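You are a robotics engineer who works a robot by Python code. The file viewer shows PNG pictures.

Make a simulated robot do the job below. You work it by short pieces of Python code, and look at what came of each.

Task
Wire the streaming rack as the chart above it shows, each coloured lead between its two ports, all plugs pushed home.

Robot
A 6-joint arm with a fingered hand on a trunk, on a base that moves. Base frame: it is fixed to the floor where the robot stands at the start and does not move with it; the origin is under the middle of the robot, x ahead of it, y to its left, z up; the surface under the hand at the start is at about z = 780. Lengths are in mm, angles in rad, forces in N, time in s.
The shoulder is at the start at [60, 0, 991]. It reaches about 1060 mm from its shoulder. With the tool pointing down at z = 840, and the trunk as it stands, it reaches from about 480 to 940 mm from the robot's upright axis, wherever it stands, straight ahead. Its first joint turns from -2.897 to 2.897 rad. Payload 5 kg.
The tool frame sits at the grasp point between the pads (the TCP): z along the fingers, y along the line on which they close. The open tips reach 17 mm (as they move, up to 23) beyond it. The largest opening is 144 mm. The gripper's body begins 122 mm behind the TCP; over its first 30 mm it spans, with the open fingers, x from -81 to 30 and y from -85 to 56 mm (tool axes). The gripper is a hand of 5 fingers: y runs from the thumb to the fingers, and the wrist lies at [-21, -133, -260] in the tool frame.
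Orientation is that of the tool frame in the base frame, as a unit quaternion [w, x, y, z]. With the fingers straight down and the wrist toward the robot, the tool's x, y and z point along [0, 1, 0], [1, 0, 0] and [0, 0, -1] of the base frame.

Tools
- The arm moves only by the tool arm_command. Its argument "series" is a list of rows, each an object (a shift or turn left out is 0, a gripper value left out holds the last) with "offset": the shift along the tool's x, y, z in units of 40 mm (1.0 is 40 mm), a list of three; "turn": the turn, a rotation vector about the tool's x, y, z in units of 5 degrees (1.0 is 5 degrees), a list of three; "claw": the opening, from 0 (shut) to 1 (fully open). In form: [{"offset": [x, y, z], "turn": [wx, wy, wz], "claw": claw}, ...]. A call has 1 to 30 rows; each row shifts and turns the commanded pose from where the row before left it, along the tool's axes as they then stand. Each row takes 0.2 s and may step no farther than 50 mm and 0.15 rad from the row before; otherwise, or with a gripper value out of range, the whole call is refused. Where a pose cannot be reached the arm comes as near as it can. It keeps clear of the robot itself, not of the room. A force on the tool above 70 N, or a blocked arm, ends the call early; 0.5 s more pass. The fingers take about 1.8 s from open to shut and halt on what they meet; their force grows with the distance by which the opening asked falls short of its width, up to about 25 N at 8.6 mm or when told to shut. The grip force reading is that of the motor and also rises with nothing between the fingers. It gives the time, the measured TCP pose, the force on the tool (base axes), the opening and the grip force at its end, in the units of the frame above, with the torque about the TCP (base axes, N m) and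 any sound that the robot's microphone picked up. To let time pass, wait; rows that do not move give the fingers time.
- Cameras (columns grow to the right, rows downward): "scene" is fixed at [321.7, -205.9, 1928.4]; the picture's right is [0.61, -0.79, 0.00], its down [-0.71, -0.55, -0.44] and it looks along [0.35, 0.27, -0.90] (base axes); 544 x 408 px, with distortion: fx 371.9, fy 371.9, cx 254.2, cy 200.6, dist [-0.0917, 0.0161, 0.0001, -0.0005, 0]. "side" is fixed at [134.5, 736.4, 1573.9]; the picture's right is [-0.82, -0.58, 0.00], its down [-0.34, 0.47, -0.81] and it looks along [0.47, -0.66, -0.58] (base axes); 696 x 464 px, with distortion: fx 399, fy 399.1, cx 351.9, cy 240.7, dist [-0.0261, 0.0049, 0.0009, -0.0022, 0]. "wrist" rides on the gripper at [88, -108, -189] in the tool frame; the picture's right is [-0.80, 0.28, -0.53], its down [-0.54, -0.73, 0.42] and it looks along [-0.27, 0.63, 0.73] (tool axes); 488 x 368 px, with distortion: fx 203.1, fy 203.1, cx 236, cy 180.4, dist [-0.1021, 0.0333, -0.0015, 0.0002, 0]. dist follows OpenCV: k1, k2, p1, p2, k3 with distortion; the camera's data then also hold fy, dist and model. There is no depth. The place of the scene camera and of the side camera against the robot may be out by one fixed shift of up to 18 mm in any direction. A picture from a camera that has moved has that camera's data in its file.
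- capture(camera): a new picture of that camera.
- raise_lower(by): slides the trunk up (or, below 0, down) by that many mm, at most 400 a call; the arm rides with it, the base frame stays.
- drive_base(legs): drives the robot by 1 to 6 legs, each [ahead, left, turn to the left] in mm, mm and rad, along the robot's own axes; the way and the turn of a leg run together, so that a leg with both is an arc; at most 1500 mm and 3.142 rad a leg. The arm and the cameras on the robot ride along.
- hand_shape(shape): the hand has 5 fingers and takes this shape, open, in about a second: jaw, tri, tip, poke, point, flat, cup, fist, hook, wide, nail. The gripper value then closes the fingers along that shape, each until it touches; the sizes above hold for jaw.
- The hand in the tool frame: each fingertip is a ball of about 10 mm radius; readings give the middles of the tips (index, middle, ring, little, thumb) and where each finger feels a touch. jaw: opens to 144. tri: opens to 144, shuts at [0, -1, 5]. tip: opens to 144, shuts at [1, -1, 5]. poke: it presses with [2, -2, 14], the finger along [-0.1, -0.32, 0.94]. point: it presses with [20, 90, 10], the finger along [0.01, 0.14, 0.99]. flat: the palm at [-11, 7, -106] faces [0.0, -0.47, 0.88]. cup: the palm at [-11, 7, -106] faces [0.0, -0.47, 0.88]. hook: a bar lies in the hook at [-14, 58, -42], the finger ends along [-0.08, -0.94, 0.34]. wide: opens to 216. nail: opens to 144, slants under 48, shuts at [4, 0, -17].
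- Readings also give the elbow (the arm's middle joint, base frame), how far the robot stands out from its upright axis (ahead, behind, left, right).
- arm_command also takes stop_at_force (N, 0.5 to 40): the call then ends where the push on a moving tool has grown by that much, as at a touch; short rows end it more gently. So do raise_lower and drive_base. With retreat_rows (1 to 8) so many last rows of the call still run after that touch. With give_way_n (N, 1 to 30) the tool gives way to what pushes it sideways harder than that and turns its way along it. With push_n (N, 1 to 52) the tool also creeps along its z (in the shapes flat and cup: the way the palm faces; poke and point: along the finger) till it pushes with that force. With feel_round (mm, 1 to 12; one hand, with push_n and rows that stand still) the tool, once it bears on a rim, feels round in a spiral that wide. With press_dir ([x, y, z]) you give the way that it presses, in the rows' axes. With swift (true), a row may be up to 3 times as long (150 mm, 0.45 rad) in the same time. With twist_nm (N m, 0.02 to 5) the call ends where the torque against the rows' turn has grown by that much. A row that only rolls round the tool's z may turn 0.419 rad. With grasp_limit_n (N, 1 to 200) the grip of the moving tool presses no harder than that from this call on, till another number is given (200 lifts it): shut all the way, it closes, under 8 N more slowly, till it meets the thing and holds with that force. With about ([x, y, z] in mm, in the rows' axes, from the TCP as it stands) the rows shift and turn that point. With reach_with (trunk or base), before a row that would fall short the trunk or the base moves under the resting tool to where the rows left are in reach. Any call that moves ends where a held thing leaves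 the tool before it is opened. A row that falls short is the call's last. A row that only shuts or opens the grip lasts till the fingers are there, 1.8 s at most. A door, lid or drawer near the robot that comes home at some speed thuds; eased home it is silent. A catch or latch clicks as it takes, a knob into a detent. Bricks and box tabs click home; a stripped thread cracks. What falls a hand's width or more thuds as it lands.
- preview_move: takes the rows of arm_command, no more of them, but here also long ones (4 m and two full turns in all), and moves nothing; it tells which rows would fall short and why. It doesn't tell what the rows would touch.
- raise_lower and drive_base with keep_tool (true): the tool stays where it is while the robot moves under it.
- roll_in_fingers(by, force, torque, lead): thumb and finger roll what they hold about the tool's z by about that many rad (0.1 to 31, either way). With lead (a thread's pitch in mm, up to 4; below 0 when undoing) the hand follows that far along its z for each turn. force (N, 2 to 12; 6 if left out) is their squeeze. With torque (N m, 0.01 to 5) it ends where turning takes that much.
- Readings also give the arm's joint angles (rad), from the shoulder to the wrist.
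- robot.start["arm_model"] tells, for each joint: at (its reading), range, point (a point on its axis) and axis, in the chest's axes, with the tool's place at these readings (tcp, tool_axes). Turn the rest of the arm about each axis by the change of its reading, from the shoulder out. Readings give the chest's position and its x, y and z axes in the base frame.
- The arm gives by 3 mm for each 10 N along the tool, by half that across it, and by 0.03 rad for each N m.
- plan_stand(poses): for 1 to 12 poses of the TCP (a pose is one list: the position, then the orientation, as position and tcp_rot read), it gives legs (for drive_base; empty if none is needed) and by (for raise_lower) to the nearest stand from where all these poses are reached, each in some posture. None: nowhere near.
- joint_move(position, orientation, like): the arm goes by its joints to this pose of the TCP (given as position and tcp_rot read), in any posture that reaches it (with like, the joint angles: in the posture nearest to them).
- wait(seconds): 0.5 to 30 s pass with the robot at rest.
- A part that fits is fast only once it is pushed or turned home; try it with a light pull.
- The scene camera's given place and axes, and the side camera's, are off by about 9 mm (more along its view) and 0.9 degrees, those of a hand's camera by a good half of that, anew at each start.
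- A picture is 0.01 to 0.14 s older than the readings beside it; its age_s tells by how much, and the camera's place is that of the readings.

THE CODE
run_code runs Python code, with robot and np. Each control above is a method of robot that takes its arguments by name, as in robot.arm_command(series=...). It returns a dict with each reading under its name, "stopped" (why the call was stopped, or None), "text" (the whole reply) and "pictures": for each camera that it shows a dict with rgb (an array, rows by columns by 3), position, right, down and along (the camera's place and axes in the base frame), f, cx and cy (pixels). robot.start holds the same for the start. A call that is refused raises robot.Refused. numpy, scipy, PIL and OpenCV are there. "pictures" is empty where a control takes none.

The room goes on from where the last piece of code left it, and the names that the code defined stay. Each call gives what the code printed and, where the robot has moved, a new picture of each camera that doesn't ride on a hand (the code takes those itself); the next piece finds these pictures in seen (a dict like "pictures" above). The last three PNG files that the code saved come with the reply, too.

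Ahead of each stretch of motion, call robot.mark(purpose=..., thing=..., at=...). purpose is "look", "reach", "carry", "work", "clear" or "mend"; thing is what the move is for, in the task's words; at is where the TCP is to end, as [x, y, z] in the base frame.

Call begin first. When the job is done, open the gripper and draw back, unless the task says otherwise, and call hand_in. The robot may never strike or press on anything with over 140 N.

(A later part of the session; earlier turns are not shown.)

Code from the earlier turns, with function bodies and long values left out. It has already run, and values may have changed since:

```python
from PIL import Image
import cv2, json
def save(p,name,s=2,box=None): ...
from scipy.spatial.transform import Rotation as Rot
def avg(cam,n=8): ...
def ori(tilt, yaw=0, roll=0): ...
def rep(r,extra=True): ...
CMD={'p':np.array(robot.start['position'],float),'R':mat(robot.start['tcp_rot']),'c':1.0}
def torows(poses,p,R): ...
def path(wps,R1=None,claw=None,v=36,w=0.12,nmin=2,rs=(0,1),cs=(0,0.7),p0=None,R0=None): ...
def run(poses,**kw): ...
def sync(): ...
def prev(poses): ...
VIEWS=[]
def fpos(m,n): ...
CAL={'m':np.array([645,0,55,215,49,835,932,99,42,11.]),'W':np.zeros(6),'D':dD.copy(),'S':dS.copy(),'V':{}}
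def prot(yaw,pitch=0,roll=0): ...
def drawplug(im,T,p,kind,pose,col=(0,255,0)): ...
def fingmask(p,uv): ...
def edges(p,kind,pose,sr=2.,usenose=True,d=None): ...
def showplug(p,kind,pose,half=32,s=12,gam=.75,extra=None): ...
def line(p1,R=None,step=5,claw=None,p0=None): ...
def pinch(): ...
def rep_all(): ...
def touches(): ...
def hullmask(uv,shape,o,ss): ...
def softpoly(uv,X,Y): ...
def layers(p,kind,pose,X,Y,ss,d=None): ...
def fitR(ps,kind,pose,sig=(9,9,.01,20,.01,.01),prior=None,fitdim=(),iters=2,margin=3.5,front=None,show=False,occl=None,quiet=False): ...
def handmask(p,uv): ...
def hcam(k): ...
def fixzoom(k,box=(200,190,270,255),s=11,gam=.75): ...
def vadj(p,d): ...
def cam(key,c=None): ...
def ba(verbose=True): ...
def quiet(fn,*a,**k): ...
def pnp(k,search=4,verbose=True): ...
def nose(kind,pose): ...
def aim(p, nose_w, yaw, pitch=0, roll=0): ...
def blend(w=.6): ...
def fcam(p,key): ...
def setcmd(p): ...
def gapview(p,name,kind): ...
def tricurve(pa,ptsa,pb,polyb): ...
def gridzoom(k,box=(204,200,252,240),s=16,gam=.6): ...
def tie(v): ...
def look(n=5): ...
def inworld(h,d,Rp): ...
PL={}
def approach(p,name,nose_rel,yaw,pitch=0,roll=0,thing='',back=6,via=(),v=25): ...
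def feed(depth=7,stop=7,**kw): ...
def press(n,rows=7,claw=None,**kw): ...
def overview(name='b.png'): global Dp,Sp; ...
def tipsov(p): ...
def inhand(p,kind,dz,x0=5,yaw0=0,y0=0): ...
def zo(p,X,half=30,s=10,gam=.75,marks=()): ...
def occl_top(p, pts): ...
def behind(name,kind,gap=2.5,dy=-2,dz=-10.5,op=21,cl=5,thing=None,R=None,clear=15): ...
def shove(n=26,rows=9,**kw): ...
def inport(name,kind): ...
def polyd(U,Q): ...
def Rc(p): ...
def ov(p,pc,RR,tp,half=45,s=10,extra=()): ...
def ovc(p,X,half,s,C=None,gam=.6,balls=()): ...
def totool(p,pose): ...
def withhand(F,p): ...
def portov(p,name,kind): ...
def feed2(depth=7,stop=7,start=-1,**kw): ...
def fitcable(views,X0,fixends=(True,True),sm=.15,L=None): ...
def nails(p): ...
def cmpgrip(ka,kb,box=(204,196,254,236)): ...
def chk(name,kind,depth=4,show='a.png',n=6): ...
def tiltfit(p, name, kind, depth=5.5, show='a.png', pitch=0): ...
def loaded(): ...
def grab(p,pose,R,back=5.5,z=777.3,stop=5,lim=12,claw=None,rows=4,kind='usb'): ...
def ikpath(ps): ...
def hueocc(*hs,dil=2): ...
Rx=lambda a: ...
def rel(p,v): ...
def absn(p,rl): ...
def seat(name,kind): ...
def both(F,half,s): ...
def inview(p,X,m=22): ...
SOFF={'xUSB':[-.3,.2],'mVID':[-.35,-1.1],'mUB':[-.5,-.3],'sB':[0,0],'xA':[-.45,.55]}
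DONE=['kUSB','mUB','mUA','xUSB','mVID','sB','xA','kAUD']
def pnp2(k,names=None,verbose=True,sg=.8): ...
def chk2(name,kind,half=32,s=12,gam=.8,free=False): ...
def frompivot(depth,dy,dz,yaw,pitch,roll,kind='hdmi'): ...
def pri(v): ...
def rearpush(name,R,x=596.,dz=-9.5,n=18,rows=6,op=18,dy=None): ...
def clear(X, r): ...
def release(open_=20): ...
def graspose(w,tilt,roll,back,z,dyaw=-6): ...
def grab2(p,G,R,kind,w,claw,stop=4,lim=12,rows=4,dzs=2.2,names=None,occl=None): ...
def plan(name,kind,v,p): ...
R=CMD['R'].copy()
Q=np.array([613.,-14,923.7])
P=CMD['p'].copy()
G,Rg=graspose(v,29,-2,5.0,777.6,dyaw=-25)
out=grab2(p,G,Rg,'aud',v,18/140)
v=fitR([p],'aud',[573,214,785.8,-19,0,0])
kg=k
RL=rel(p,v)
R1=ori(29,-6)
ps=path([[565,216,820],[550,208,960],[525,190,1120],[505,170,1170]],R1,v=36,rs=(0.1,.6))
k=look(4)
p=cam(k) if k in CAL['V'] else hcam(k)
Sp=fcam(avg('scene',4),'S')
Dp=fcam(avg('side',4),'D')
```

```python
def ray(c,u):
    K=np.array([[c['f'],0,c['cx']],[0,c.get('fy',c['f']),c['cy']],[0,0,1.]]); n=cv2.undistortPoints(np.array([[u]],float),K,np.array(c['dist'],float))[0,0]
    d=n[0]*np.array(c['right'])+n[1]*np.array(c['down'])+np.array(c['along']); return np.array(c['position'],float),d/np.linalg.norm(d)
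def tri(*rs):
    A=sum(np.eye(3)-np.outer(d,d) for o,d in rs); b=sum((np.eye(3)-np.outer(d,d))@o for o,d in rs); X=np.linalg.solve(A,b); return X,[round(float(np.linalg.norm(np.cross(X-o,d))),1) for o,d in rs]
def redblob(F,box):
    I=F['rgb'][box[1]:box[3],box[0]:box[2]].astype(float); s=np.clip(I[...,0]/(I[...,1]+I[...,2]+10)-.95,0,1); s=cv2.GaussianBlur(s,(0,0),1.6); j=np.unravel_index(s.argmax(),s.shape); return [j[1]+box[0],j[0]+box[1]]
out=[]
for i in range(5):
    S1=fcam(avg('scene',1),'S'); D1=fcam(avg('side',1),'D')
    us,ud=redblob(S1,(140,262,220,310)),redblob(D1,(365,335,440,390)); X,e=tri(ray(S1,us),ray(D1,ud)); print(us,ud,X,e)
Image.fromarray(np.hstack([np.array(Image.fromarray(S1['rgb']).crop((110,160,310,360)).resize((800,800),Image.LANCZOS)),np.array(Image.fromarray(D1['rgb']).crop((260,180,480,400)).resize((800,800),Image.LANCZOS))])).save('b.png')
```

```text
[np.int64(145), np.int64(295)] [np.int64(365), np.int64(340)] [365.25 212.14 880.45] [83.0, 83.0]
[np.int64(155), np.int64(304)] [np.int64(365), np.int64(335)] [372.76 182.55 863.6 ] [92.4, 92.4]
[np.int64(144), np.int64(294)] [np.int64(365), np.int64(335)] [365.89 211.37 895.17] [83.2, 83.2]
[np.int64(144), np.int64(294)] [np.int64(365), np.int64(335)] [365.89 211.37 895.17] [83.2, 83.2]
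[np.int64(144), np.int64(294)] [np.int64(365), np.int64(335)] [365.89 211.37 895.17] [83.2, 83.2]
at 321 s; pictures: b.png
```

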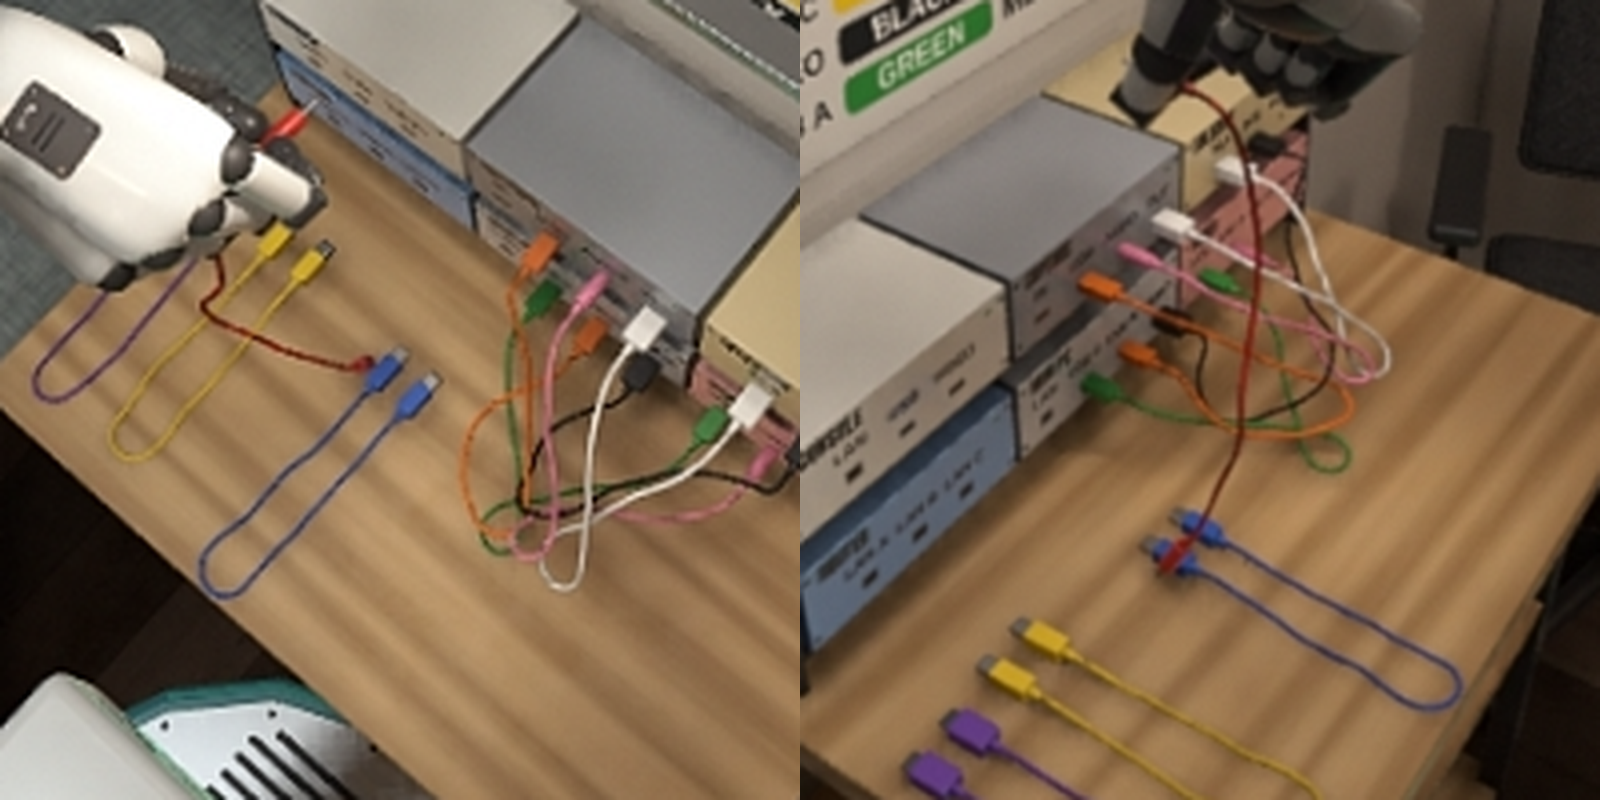

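```python
import time
robot.wait(seconds=0.5)
FR=[]
for i in range(60):
    cn='side' if i%2==0 else 'scene'
    r=robot.capture(camera=cn); pc=r['pictures'][cn]; FR.append((cn,r.get('time'),pc.get('age_s'),pc,time.time()))
    if len(FR)>6 and FR[-1][1]==FR[-6][1] and np.array_equal(FR[-1][2],FR[-1][2]) and FR[-1][1] is not None and i>12 and FR[-1][1]==FR[-8][1]: break
print([(f[0][:2],f[1],f[2],round(f[4]-FR[0][4],2)) for f in FR]); print(r.keys(),pc.keys())
```

```text
[('si', None, 0.015, 0.0), ('sc', None, 0.031, 1.04), ('si', None, 0.021, 2.28), ('sc', None, 0.018, 3.1), ('si', None, 0.018, 4.83), ('sc', None, 0.015, 5.93), ('si', None, 0.038, 7.15), ('sc', None, 0.031, 8.06), ('si', None, 0.031, 9.44), ('sc', None, 0.038, 10.71), ('si', None, 0.027, 12.2), ('sc', None, 0.044, 13.23), ('si', None, 0.034, 14.5), ('sc', None, 0.017, 15.43), ('si', None, 0.017, 16.77), ('sc', None, 0.047, 17.61), ('si', None, 0.037, 18.84), ('sc', None, 0.02, 19.73), ('si', None, 0.02, 20.96), ('sc', None, 0.027, 21.85), ('si', None, 0.026, 23.2), ('sc', None, 0.033, 24.09), ('si', None, 0.023, 25.34), ('sc', None, 0.03, 26.22), ('si', None, 0.019, 27.39), ('sc', None, 0.036, 28.26), ('si', None, 0.036, 29.64), ('sc', None, 0.019, 30.7), ('si', None, 0.019, 31.98), ('sc', None, 0.026, 33.33), ('si', None, 0.026, 34.67), ('sc', None, 0.022, 35.59), ('si', None, 0.022, 36.94), ('sc', None, 0.039, 37.87), ('si', None, 0.029, 39.01), ('sc', None, 0.046, 40.04), ('si', None, 0.045, 41.28), ('sc', None, 0.019, 42.16), ('si', None, 0.018, 43.53), ('sc', None, 0.025, 44.46), ('si', None, 0.015, 46.14), ('sc', None, 0.032, 47.25), ('si', None, 0.031, 48.65), ('sc', None, 0.038, 49.55), ('si', None, 0.014, 50.9), ('sc', None, 0.021, 52.11), ('si', None, 0.044, 53.38), ('sc', None, 0.018, 54.22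), ('si', None, 0.041, 55.73), ('sc', None, 0.014, 56.83), ('si', None, 0.037, 58.05), ('sc', None, 0.021, 58.95), ('si', None, 0.02, 60.1), ('sc', None, 0.017, 60.95), ('si', None, 0.017, 62.35), ('sc', None, 0.034, 63.38), ('si', None, 0.024, 64.64), ('sc', None, 0.017, 65.81), ('si', None, 0.04, 67.06), ('sc', None, 0.047, 68.09)]
dict_keys(['stopped', 'text', 'taken', 'pictures']) dict_keys(['position', 'right', 'down', 'along', 'f', 'cx', 'cy', 'fy', 'dist', 'model', 'age_s', 'rgb'])
at 326 s; pictures: scene, side
```

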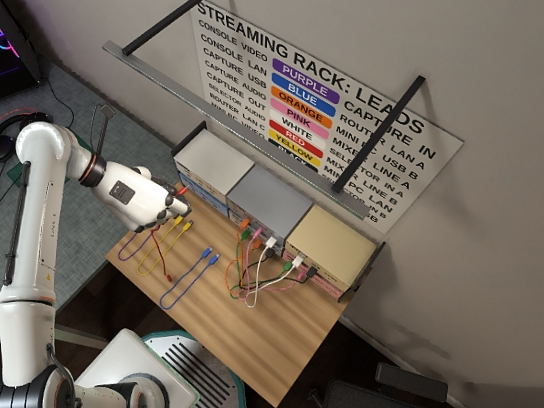

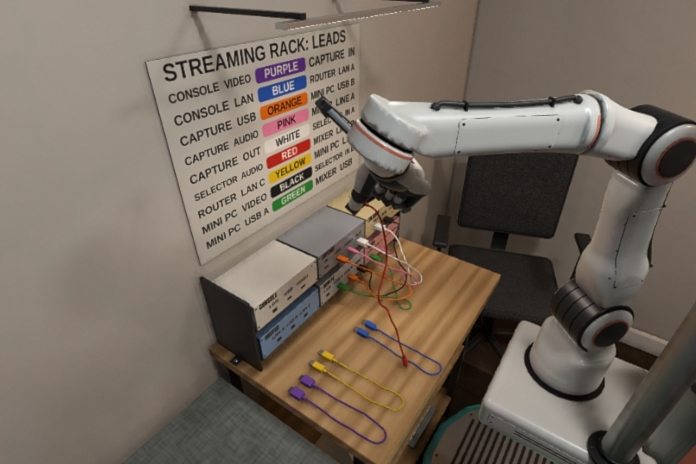

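```python
print(r['taken'],r['text'])
def twinpx(pc,box):
    I=pc['rgb'][box[1]:box[3],box[0]:box[2]].astype(float); s=((I[...,0]>1.9*I[...,1])&(I[...,0]>1.9*I[...,2])&(I[...,0]>70)&(abs(I[...,1]-I[...,2])<22)).astype(float)
    s=cv2.GaussianBlur(s,(0,0),1.8); j=np.unravel_index(s.argmax(),s.shape); return np.array([j[1]+box[0],j[0]+box[1]]),s.max()
for i,f in enumerate(FR):
    u,m=twinpx(f[3],(350,305,430,380) if f[0]=='side' else (155,240,225,300))
    c=fcam(f[3],'D' if f[0]=='side' else 'S'); o,d=ray(c,u)
    if f[0]=='side': X=o+d*(810-o[2])/d[2]
    else: X=o+d*(810-o[2])/d[2]
    print(i,f[0],f[2],u,round(m,2),X.round())
```

```text
taken
0 side 0.015 [410 363] 0.82 [355. 184. 810.]
1 scene 0.031 [166 282] 0.53 [357. 178. 810.]
2 side 0.021 [408 362] 0.84 [360. 184. 810.]
3 scene 0.018 [168 280] 0.58 [366. 178. 810.]
4 side 0.018 [405 360] 0.83 [369. 183. 810.]
5 scene 0.015 [171 277] 0.62 [378. 177. 810.]
6 side 0.038 [405 360] 0.83 [369. 183. 810.]
7 scene 0.031 [174 276] 0.68 [386. 172. 810.]
8 side 0.031 [398 355] 0.79 [389. 180. 810.]
9 scene 0.038 [177 273] 0.57 [399. 171. 810.]
10 side 0.027 [394 352] 0.8 [401. 177. 810.]
11 scene 0.044 [180 270] 0.62 [411. 171. 810.]
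12 side 0.034 [389 347] 0.77 [418. 171. 810.]
13 scene 0.017 [187 265] 0.56 [437. 164. 810.]
14 side 0.017 [381 342] 0.77 [442. 169. 810.]
15 scene 0.047 [187 265] 0.59 [437. 164. 810.]
16 side 0.037 [381 342] 0.77 [442. 169. 810.]
17 scene 0.02 [193 259] 0.59 [463. 163. 810.]
18 side 0.02 [371 335] 0.71 [474. 164. 810.]
19 scene 0.027 [196 255] 0.62 [478. 164. 810.]
20 side 0.026 [367 333] 0.64 [486. 164. 810.]
21 scene 0.033 [198 252] 0.64 [489. 166. 810.]
22 side 0.023 [365 333] 0.67 [490. 167. 810.]
23 scene 0.03 [199 252] 0.61 [491. 163. 810.]
24 side 0.019 [364 333] 0.69 [492. 168. 810.]
25 scene 0.036 [199 252] 0.63 [491. 163. 810.]
26 side 0.036 [365 333] 0.69 [490. 167. 810.]
27 scene 0.019 [198 253] 0.52 [487. 164. 810.]
28 side 0.019 [368 333] 0.62 [484. 163. 810.]
29 scene 0.026 [198 254] 0.55 [484. 161. 810.]
30 side 0.026 [369 333] 0.65 [482. 161. 810.]
31 scene 0.022 [197 255] 0.54 [480. 162. 810.]
32 side 0.022 [370 334] 0.72 [478. 163. 810.]
33 scene 0.039 [197 256] 0.55 [478. 159. 810.]
34 side 0.029 [372 335] 0.79 [472. 162. 810.]
35 scene 0.046 [196 257] 0.62 [473. 160. 810.]
36 side 0.045 [373 337] 0.73 [467. 166. 810.]
37 scene 0.019 [193 260] 0.56 [460. 161. 810.]
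38 side 0.018 [378 338] 0.75 [455. 162. 810.]
39 scene 0.025 [192 262] 0.55 [453. 159. 810.]
40 side 0.015 [380 339] 0.7 [449. 162. 810.]
41 scene 0.032 [190 264] 0.53 [445. 159. 810.]
42 side 0.031 [384 340] 0.71 [439. 159. 810.]
43 scene 0.038 [189 266] 0.5 [438. 157. 810.]
44 side 0.014 [390 342] 0.72 [424. 156. 810.]
45 scene 0.021 [185 270] 0.55 [421. 158. 810.]
46 side 0.044 [390 342] 0.71 [424. 156. 810.]
47 scene 0.018 [182 271] 0.59 [413. 164. 810.]
48 side 0.041 [392 345] 0.68 [416. 162. 810.]
49 scene 0.014 [180 272] 0.53 [407. 166. 810.]
50 side 0.037 [394 347] 0.73 [409. 164. 810.]
51 scene 0.021 [178 274] 0.55 [398. 167. 810.]
52 side 0.02 [398 351] 0.66 [395. 169. 810.]
53 scene 0.017 [176 275] 0.57 [392. 169. 810.]
54 side 0.017 [400 354] 0.75 [387. 175. 810.]
55 scene 0.034 [174 277] 0.57 [384. 170. 810.]
56 side 0.024 [402 356] 0.8 [380. 177. 810.]
57 scene 0.017 [169 278] 0.58 [372. 180. 810.]
58 side 0.04 [404 359] 0.79 [372. 182. 810.]
59 scene 0.047 [169 278] 0.57 [372. 180. 810.]
at 326 s; pictures: none, as the robot has not moved
```

```python
sync(); CMD['p']=np.array([505.,170,1170]); R1=CMD['R']=ori(29,-6)
n=24; t=np.arange(1,n+1)*.2
def trap(t,t0,ta,tc):
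    s=np.clip(t-t0,0,2*ta+tc); v=1/(ta+tc)
    return np.where(s<ta,.5*v*s*s/ta,np.where(s<ta+tc,v*(s-ta/2),1-.5*v*(2*ta+tc-s)**2/ta))
xb=np.interp(t,[0,.2,.4,.6],[0,.26,.74,1])
X=505-80*xb+170*trap(t,2.4,1.2,0); Y=170-415*trap(t,.0,1.2,1.2); Z=1170+40*trap(t,0,.4,.2)
ps=[(np.array([a,b,c]),R1,None) for a,b,c in zip(X,Y,Z)]
ikpath(ps); prev(ps); print(np.c_[X,Y,Z].round()[::2])
rows=torows(ps,CMD['p'],CMD['R']); print(max(np.linalg.norm(x['offset']) for x in rows)*40)
```

```text
max err 2.229765515371851e-11
would fall short: row 11, 12, 13, 14 (row 11: the arm would meet the robot's body; short by 27.0 mm and 0.0 rad; another posture of the arm reaches the last pose; with reach_with the robot looks for a place from which the rows are in reach)
fingertips at the last pose, as now bent (base frame): [[590.0, -257.0, 1224.0], [543.0, -238.0, 1275.0], [519.0, -233.0, 1272.0], [501.0, -229.0, 1270.0], [590.0, -231.0, 1225.0]]
[[ 484.  167. 1173.]
 [ 425.  144. 1197.]
 [ 425.   98. 1210.]
 [ 425.   32. 1210.]
 [ 425.  -38. 1210.]
 [ 425. -107. 1210.]
 [ 427. -173. 1210.]
 [ 446. -219. 1210.]
 [ 484. -242. 1210.]
 [ 536. -245. 1210.]
 [ 574. -245. 1210.]
 [ 593. -245. 1210.]]
40.61170316580893
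at 329 s; pictures: scene, side
```

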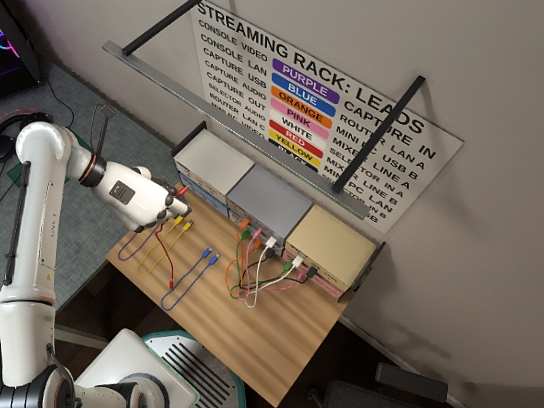

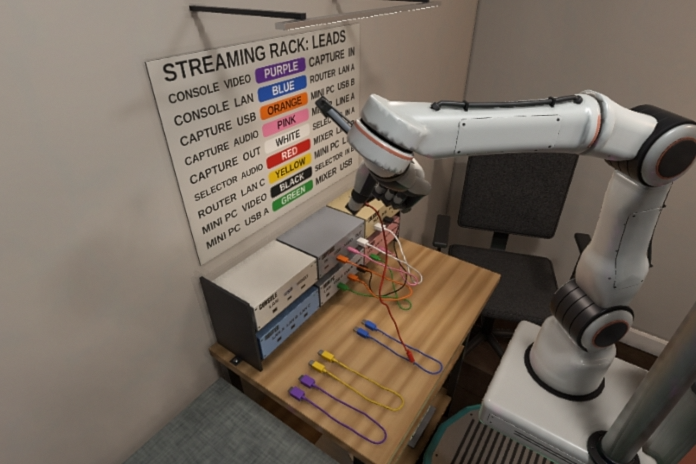

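```python
X=505-80*xb+40*trap(t,.6,.2,1.0)+130*trap(t,2.4,1.2,0)
ps=[(np.array([a,b,c]),R1,None) for a,b,c in zip(X,Y,Z)]
rows=torows(ps,CMD['p'],CMD['R']); tx=robot.preview_move(series=rows)['text']; print(tx[:200])
if tx.startswith('every'):
    Dc=fcam(FR[0][3],'D'); last=None; log=[]
    robot.mark(purpose='carry',thing='red lead, round the other cords to mixer LINE B',at=[600.,-178.,827.])
    for i in range(150):
        pc=robot.capture(camera='side')['pictures']['side']; u,m=twinpx(pc,(350,305,430,380)); log.append(int(u[0]))
        if last is not None and last>388 and u[0]<=388 and max(log)>398: break
        last=u[0]
    print(log,pc['age_s'])
    time.sleep(max(0,.25-pc['age_s']))
    r=rep(robot.arm_command(series=rows)); CMD['p']=ps[-1][0].copy()
    tr=[]
    for i in range(40):
        pc=robot.capture(camera='scene')['pictures']['scene']; u,m=twinpx(pc,(255,290,345,400)); o,d=ray(fcam(pc,'S'),u); tr.append((o+d*(850-o[2])/d[2]).round()[:2])
    print(np.array(tr).T)
```

```text
every row is in reach
fingertips at the last pose, as now bent (base frame): [[590.0, -256.0, 1224.0], [543.0, -238.0, 1275.0], [519.0, -232.0, 1271.0], [501.0, -228.0, 1270.0], [589.0, -230.0, 1224.0
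[393, 393, 393, 393, 393, 393, 393, 393, 392, 392, 392, 392, 392, 392, 392, 392, 392, 392, 392, 392, 392, 392, 392, 392, 392, 392, 392, 392, 392, 392, 392, 392, 392, 392, 392, 392, 392, 392, 392, 392, 392, 392, 392, 392, 392, 392, 392, 392, 392, 392, 392, 392, 392, 392, 392, 392, 392, 392, 392, 392, 392, 392, 392, 392, 392, 392, 392, 392, 392, 392, 392, 392, 392, 392, 392, 392, 392, 392, 392, 392, 392, 392, 392, 392, 392, 392, 392, 392, 392, 392, 392, 392, 392, 392, 392, 392, 392, 392, 392, 392, 392, 392, 392, 392, 392, 392, 392, 392, 392, 392, 392, 392, 392, 392, 392, 392, 392, 392, 392, 392, 392, 392, 392, 392, 392, 392, 392, 392, 392, 392, 392, 392, 392, 392, 392, 392, 392, 392, 392, 392, 392, 392, 392, 392, 392, 392, 392, 392, 392, 392] 0.034
t 338.1 p [593.8, -246.9, 1208.3] F [0.2, -0.3, -0.4] T [-0.01, -0.02, -0.02] open 2.3 grip 5.2 stop None
  > touch: [[1.6, 3.5, -9.0], -, -, -, [1.3, -7.0, -10.3]]
  > joints allow a turn about the tool's z of: [1.222, -0.873]
[[ 513.  513.  515.  515.  521.  525.  525.  529.  530.  530.  534.  538.  538.  538.  544.  544.  548.  550.  550.  550.  554.  554.  554.  557.  557.  557.
   555.  555.  555.  556.  553.  556.  556.  551.  554.  554.  552.  552.  544.  546.]
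 [-245. -245. -247. -247. -250. -251. -251. -251. -253. -253. -254. -255. -255. -255. -258. -258. -258. -257. -257. -257. -258. -258. -258. -256. -256. -256.
  -254. -254. -254. -250. -252. -250. -250. -249. -248. -248. -245. -245. -244. -243.]]
at 339 s; pictures: scene, side
```

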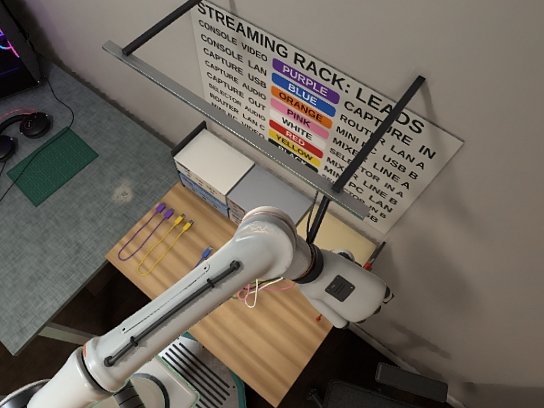

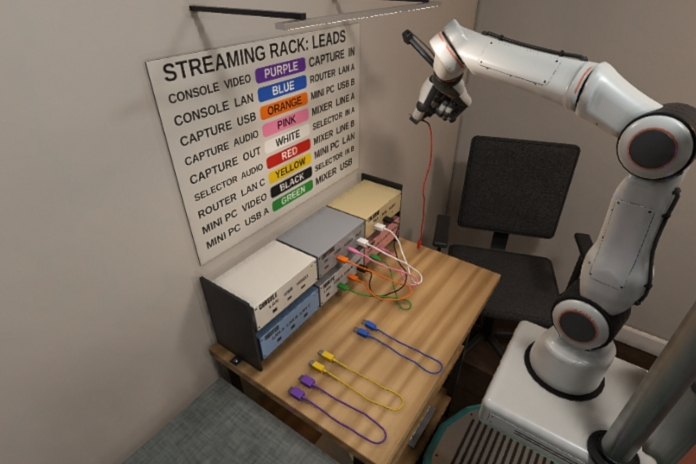

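```python
ps=path([[600,-252,1185],[602,-254,1160]],R1,v=9)
ps+=path([[580,-251,1135],[545,-245,1095],[510,-232,1030],[495,-210,950]],Rx(6)@R1,v=22,p0=ps[-1][0])
print(len(ps)); ikpath(ps); prev(ps)
r=run(ps); touches()
overview()
```

```text
23
max err 1.7419386972060512e-11
every row is in reach
fingertips at the last pose, as now bent (base frame): [[491.0, -223.0, 962.0], [444.0, -209.0, 1015.0], [419.0, -203.0, 1012.0], [401.0, -199.0, 1011.0], [490.0, -198.0, 967.0]]
t 346.8 p [493.6, -210.4, 947.6] F [-0.3, 0.7, -0.2] T [0.03, 0.0, 0.0] open 1.8 grip 5.1 stop None
  > touch: [[0.8, 3.1, -10.1], -, -, -, [2.8, -6.8, -7.0]]
  > joints allow a turn about the tool's z of: [3.142, -0.698]
   meas-cmd [-1.4 -0.4 -2.4] deg [ 0.43  0.09 -0.04] tips [5.1, 8.8, -15.3] [2.9, -14.0, -16.9]
touch world [[489.1, -214.1, 956.5], None, None, None, [493.4, -204.4, 955.8]]
at 347 s; pictures: scene, side, b.png
```

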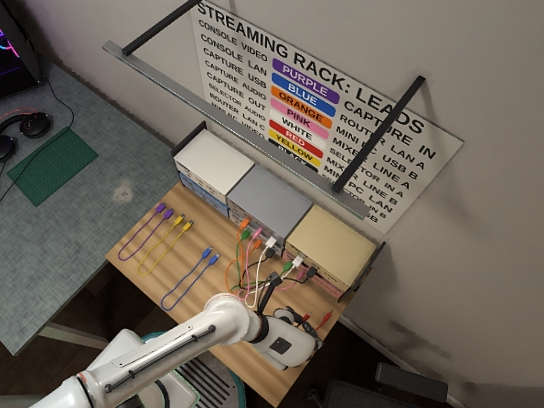

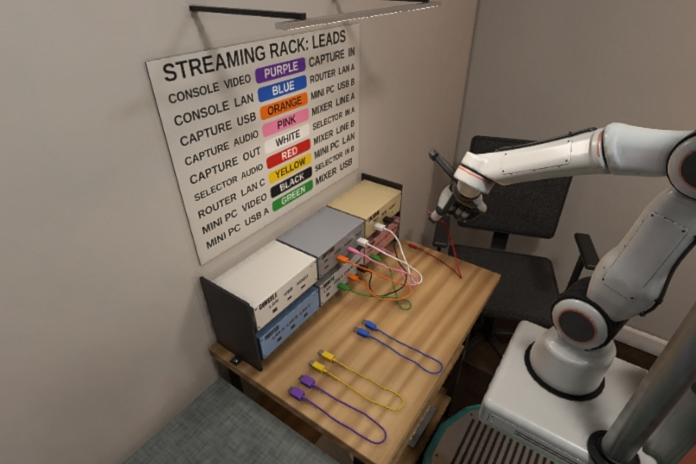

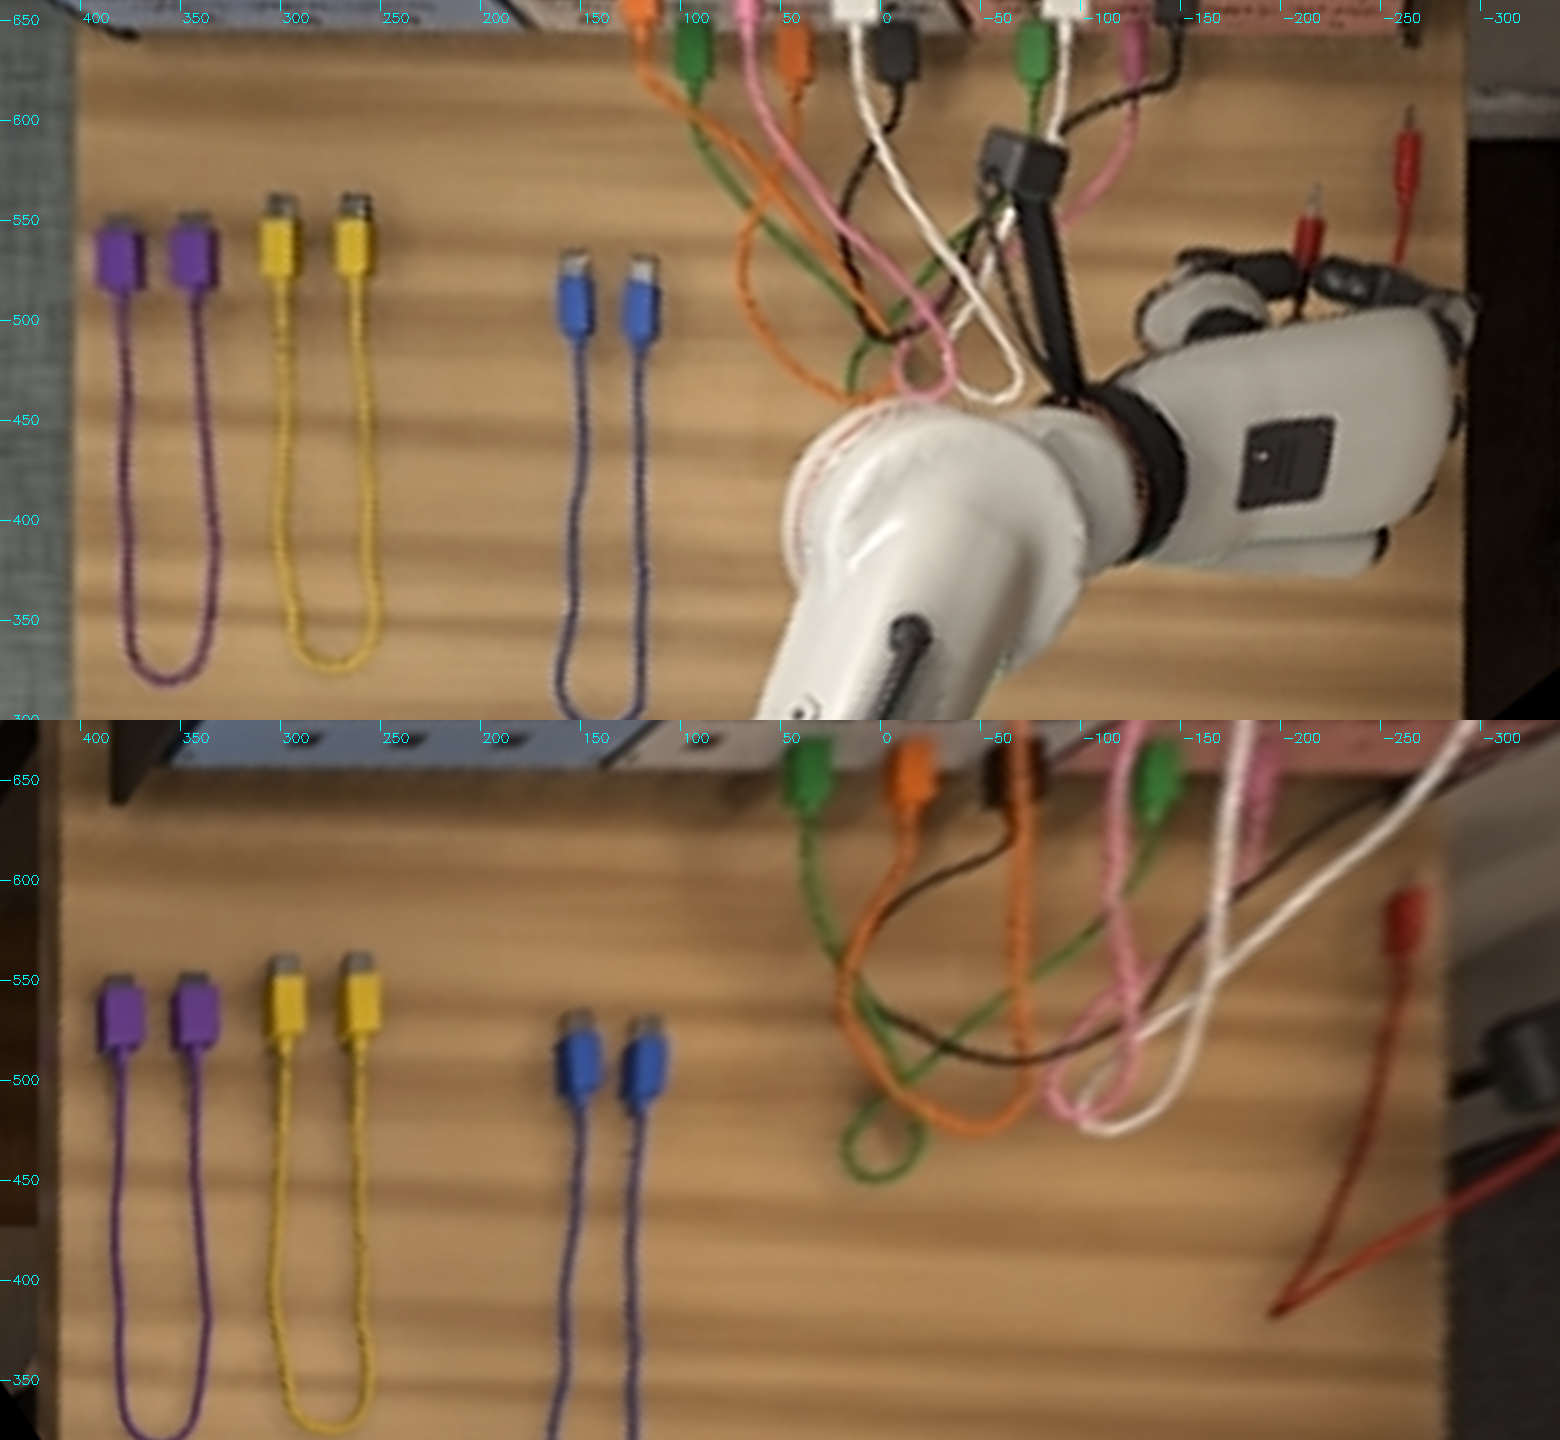

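```python
Rw=Rx(15)@ori(28,-3)
port=fpos(CAL['m'],'xB'); nt=RL[0]+RL[1]@[27.25,0,0]; T0=port-Rw@nt; print(T0,Rot.from_matrix(Rw@RL[1]).as_euler('ZYX',degrees=True))
robot.mark(purpose='carry',thing='red lead, first plug to mixer LINE B',at=[float(x) for x in T0])
ps=path([[505,-195,885],[535,-182,842],T0-[19,0,0]],Rw,v=25,rs=(0.,0.8))
print(len(ps)); ikpath(ps)
r=run(ps); touches()
k=look(6); p=pnp2(k); v0=absn(p,RL); print('pred',v0,nose('aud',v0)-port)
cmpgrip(kg,k,box=(200,190,260,236))
v=fitR([p],'aud',v0,sig=(5,5,.3,10,15,.01),occl=hueocc('black')); print('nose-port',nose('aud',v)-port)
Sp=withhand(fcam(avg('scene',12),'S'),p); Dp=withhand(fcam(avg('side',12),'D'),p)
Image.fromarray(np.vstack([showplug(p,'aud',v0,half=32,s=12,extra=portov(p,'xB','aud')),showplug(Sp,'aud',v0,half=16,s=24)])).save('a.png'); save(p,'b.png',2)
```

```text
[ 599.71 -176.99  828.06] [-0.58  2.   16.9 ]
9
max err 5.079700873977845e-12
t 349.1 p [581.2, -177.0, 826.1] F [0.9, 0.5, 0.0] T [-0.01, 0.01, -0.02] open 1.2 grip 5.2 stop None
  > touch: [[1.7, 3.4, -9.9], -, -, -, [-0.4, -7.0, -7.4]]
  > joints allow a turn about the tool's z of: [3.316, -0.175]
   meas-cmd [ 0.49 -0.01 -1.96] deg [0.39 0.   0.19] tips [4.4, 10.0, -14.2] [2.9, -14.0, -16.9]
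touch world [[577.9, -182.7, 834.4], None, None, None, [577.7, -171.8, 834.1]]
Traceback (most recent call last):
  File "code9", line 56, in detect
    b=blob(p,fpos(m,n),FEAT[n][5],search)
  File "code9", line 27, in blob
    P=onplane(p,np.c_[xs,ys],0,X[0])[:,1:]-X[1:]
      ~~~~~~~^^^^^^^^^^^^^^^^^^^^^^^
  File "code2", line 20, in onplane
    d=ray(p,uv); o=np.array(p['position']); t=(val-o[ax])/d[:,ax]; return o+d*t[:,None]
  File "code198", line 2, in ray
    K=np.array([[c['f'],0,c['cx']],[0,c.get('fy',c['f']),c['cy']],[0,0,1.]]); n=cv2.undistortPoints(np.array([[u]],float),K,np.array(c['dist'],float))[0,0]
                                                                                ~~~~~~~~~~~~~~~~~~~^^^^^^^^^^^^^^^^^^^^^^^^^^^^^^^^^^^^^^^^^^^^^^^^^^^
cv2.error: OpenCV(4.12.0) /io/opencv/modules/core/src/matrix_transform.cpp:181: error: (-215:Assertion failed) _src.dims() <= 2 && esz <= 32 in function 'transpose'
at 349 s; pictures: scene, side
```

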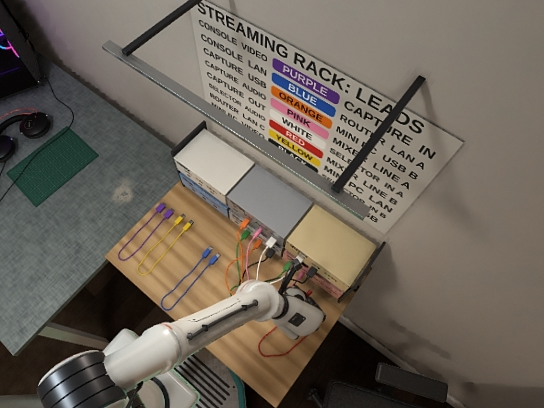

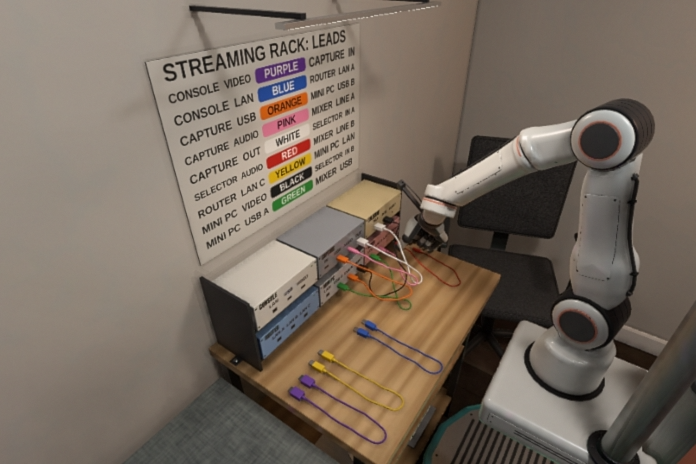

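```python
import linecache, ast
ray1=ray; tri1=tri
found={}
for i in range(1,200):
    s=''.join(linecache.getlines(f'code{i}'))
    try: tr_=ast.parse(s)
    except Exception: continue
    for nd in tr_.body:
        if isinstance(nd,ast.FunctionDef): found.setdefault(nd.name,[]).append((i,ast.get_source_segment(s,nd)))
print({k_:[x[0] for x in v_] for k_,v_ in found.items() if len(v_)>1})
for nm in ('ray','tri'):
    olds=[x for x in found[nm] if x[0]<190]
    if olds: exec(olds[-1][1],globals()); print('restored',nm,olds[-1][0])
print([nm for nm in found if not callable(globals().get(nm))])
k=len(VIEWS)-1; p=pnp2(k); v0=absn(p,RL); print('pred',v0,nose('aud',v0)-port)
cmpgrip(kg,k,box=(200,190,260,236))
v=fitR([p],'aud',v0,sig=(5,5,.3,10,15,.01),occl=hueocc('black')); print('nose-port',nose('aud',v)-port)
Sp=withhand(fcam(avg('scene',12),'S'),p); Dp=withhand(fcam(avg('side',12),'D'),p)
Image.fromarray(np.vstack([showplug(p,'aud',v0,half=32,s=12,extra=portov(p,'xB','aud')),showplug(Sp,'aud',v0,half=16,s=24)])).save('a.png'); save(p,'b.png',2)
```

```text
{'Rc': [2, 89], 'ray': [2, 198], 'tri': [2, 198], 'look': [7, 56], 'cam': [10, 35], 'ba': [10, 35], 'fitcable': [85, 118], 'ov': [87, 89], 'loaded': [90, 135]}
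restored ray 2
restored tri 2
[]
pnp2 123 ['xUSB', 'sB', 'xA', 'sA'] 2 d [-1.69  1.28  0.3 ] sd [0.17 0.12 0.29] res [-10.4  -2.2  -0.2   0.8   1.1   0.7   0.9  -0.2  -0.3  -0.6   0.1   0.8] true tcp [ 579.93 -177.38  826.  ] cmd [ 580.71 -176.99  828.06]
pred [ 586.71 -178.11  833.99   -0.31   -1.85   17.27] [-19.79  -0.28  -1.98]
aud pose [ 587.32 -178.94  834.04   -2.44   14.69   17.27] sd [0.06 0.09 0.27 0.35 1.07 0.01] rms 1.20 {}
nose-port [-20.08  -2.08   5.87]
at 349 s; pictures: c.png, a.png, b.png
```

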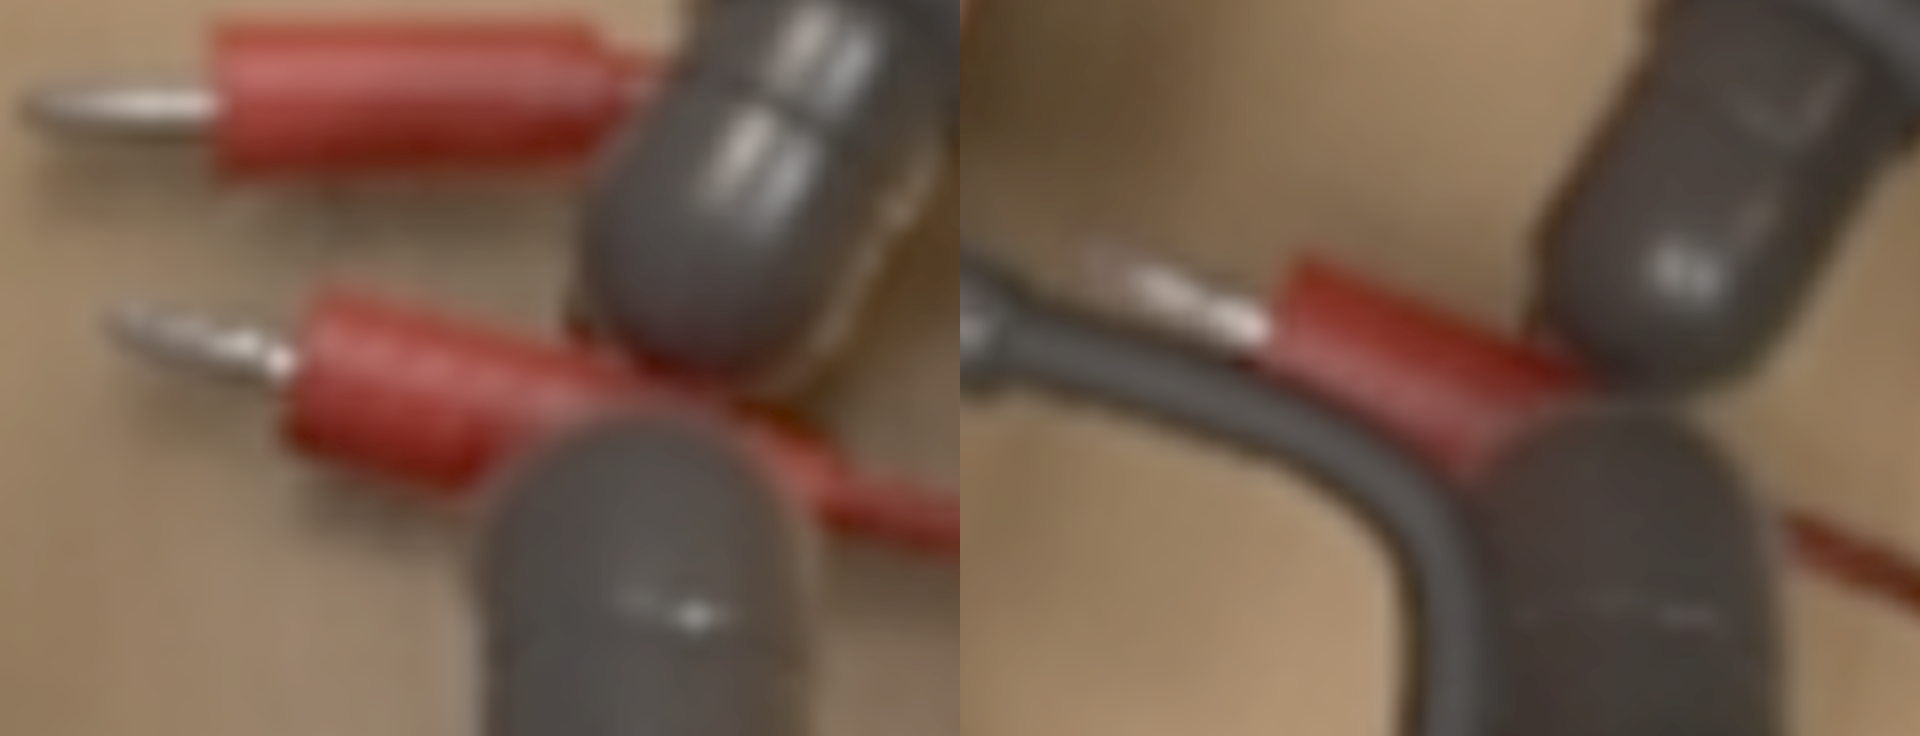

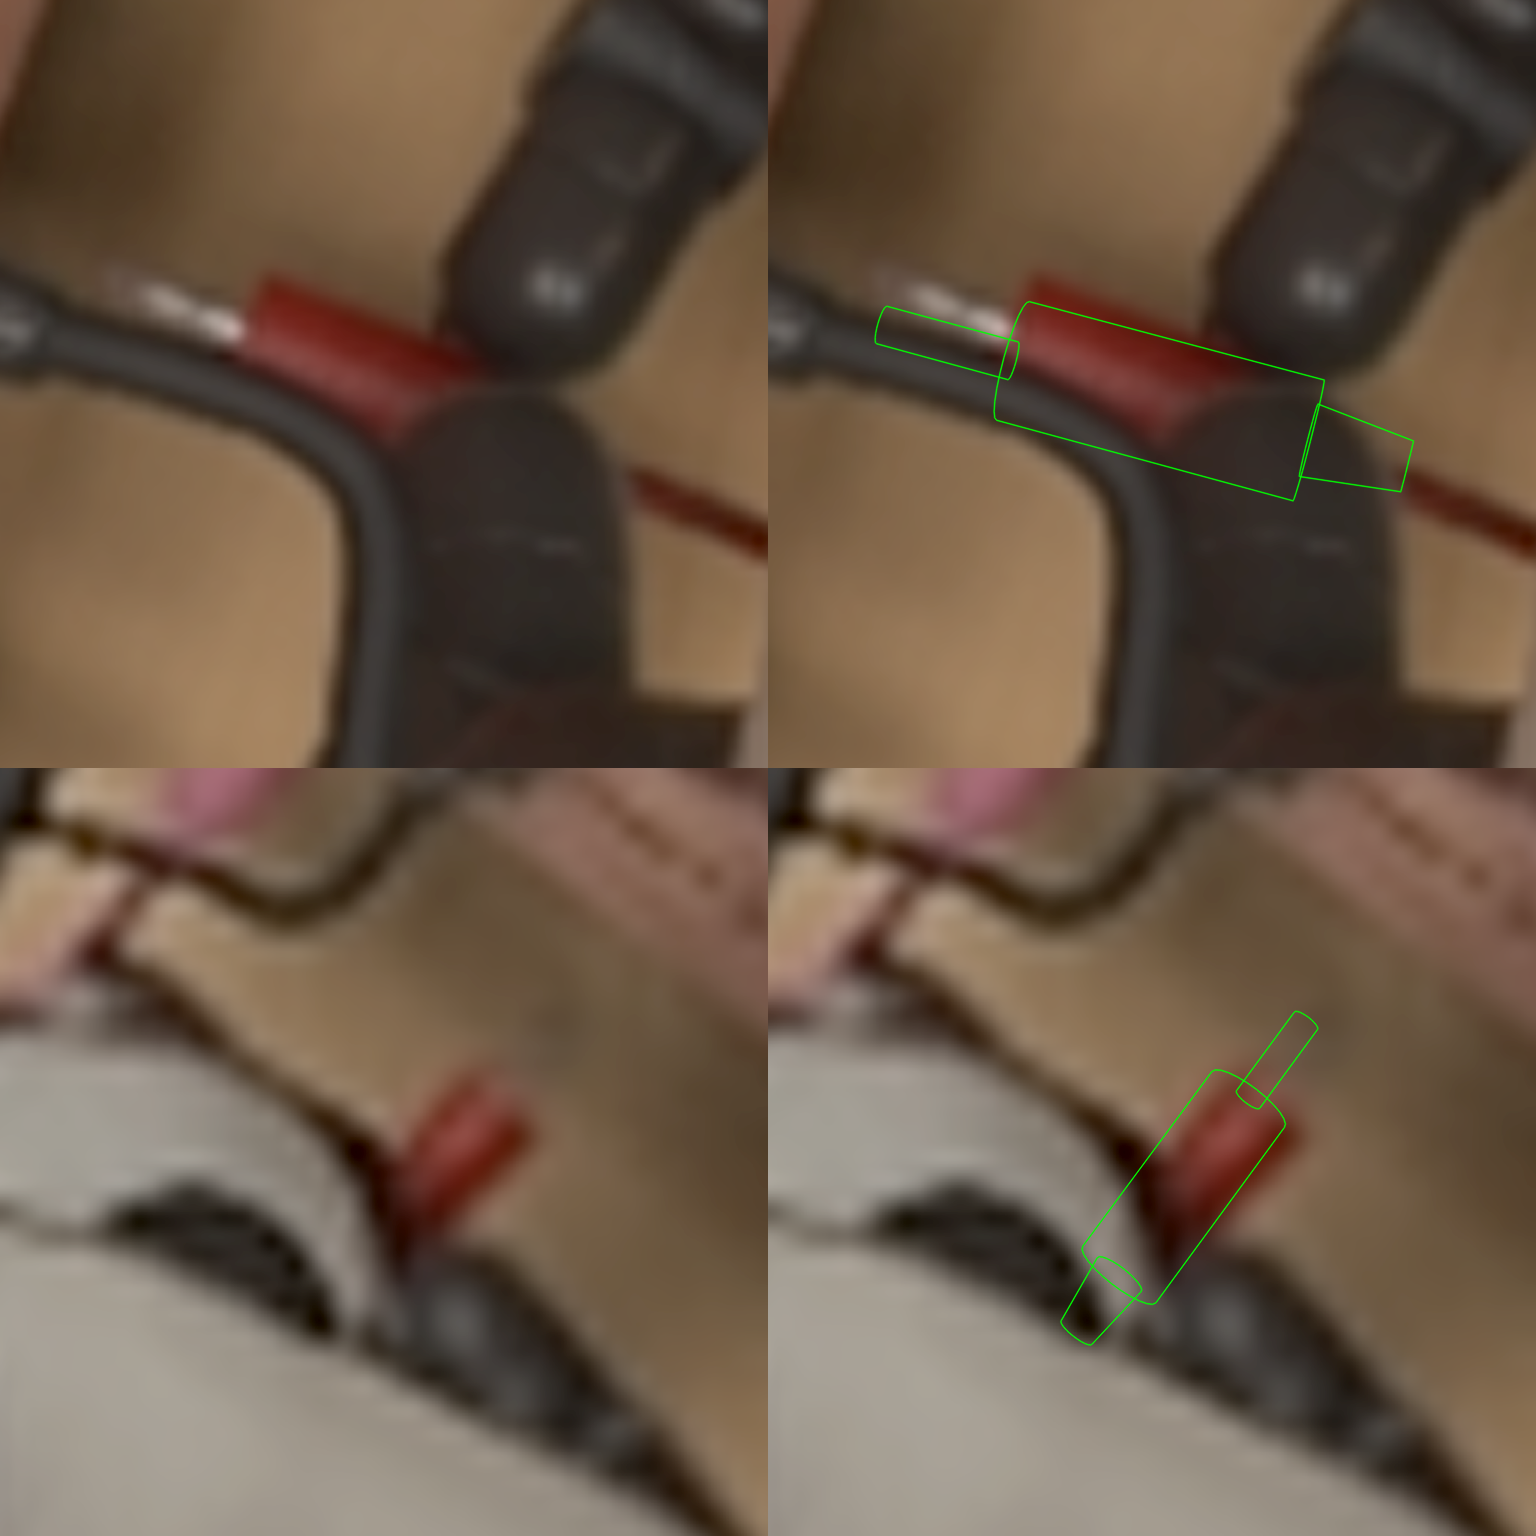

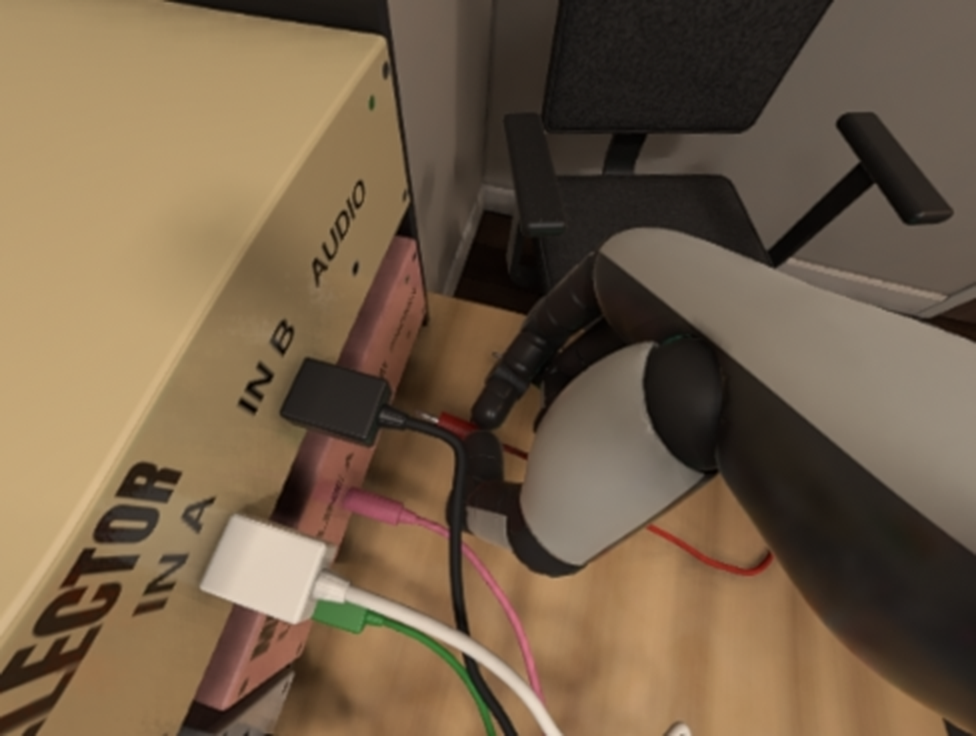

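```python
Dp=withhand(fcam(avg('side',24),'D'),p); Sp=withhand(fcam(avg('scene',16),'S'),p)
piv=p['tcp']+p['R']@[1.5,-1.8,-8.6]; ay=p['R'][:,1]
def rotv(v0,th):
    Q=Rot.from_rotvec(ay*np.radians(th)).as_matrix(); M=Q@prot(*v0[3:]); e=Rot.from_matrix(M).as_euler('ZYX',degrees=True); return np.r_[piv+Q@(v0[:3]-piv),e[0],-e[1],e[2]]
va=rotv(v0,14); print(va,nose('aud',va)-port)
def ex(F):
    def f(im,T): drawplug(im,T,F,'aud',seat('xA','aud')); drawplug(im,T,F,'hdmi',seat('sB','hdmi'))
    return f
Image.fromarray(np.vstack([showplug(Dp,'aud',va,half=18,s=21,extra=ex(Dp)),showplug(Sp,'aud',va,half=18,s=21,extra=ex(Sp))])).save('b.png')
Image.fromarray(np.vstack([showplug(p,'aud',rotv(v0,th),half=32,s=11,gam=.6) for th in (12,16)])).save('a.png')
```

```text
[ 586.52 -178.71  836.2    -4.02   11.65   17.12] [-20.59  -2.6    6.62]
at 349 s; pictures: b.png, a.png
```

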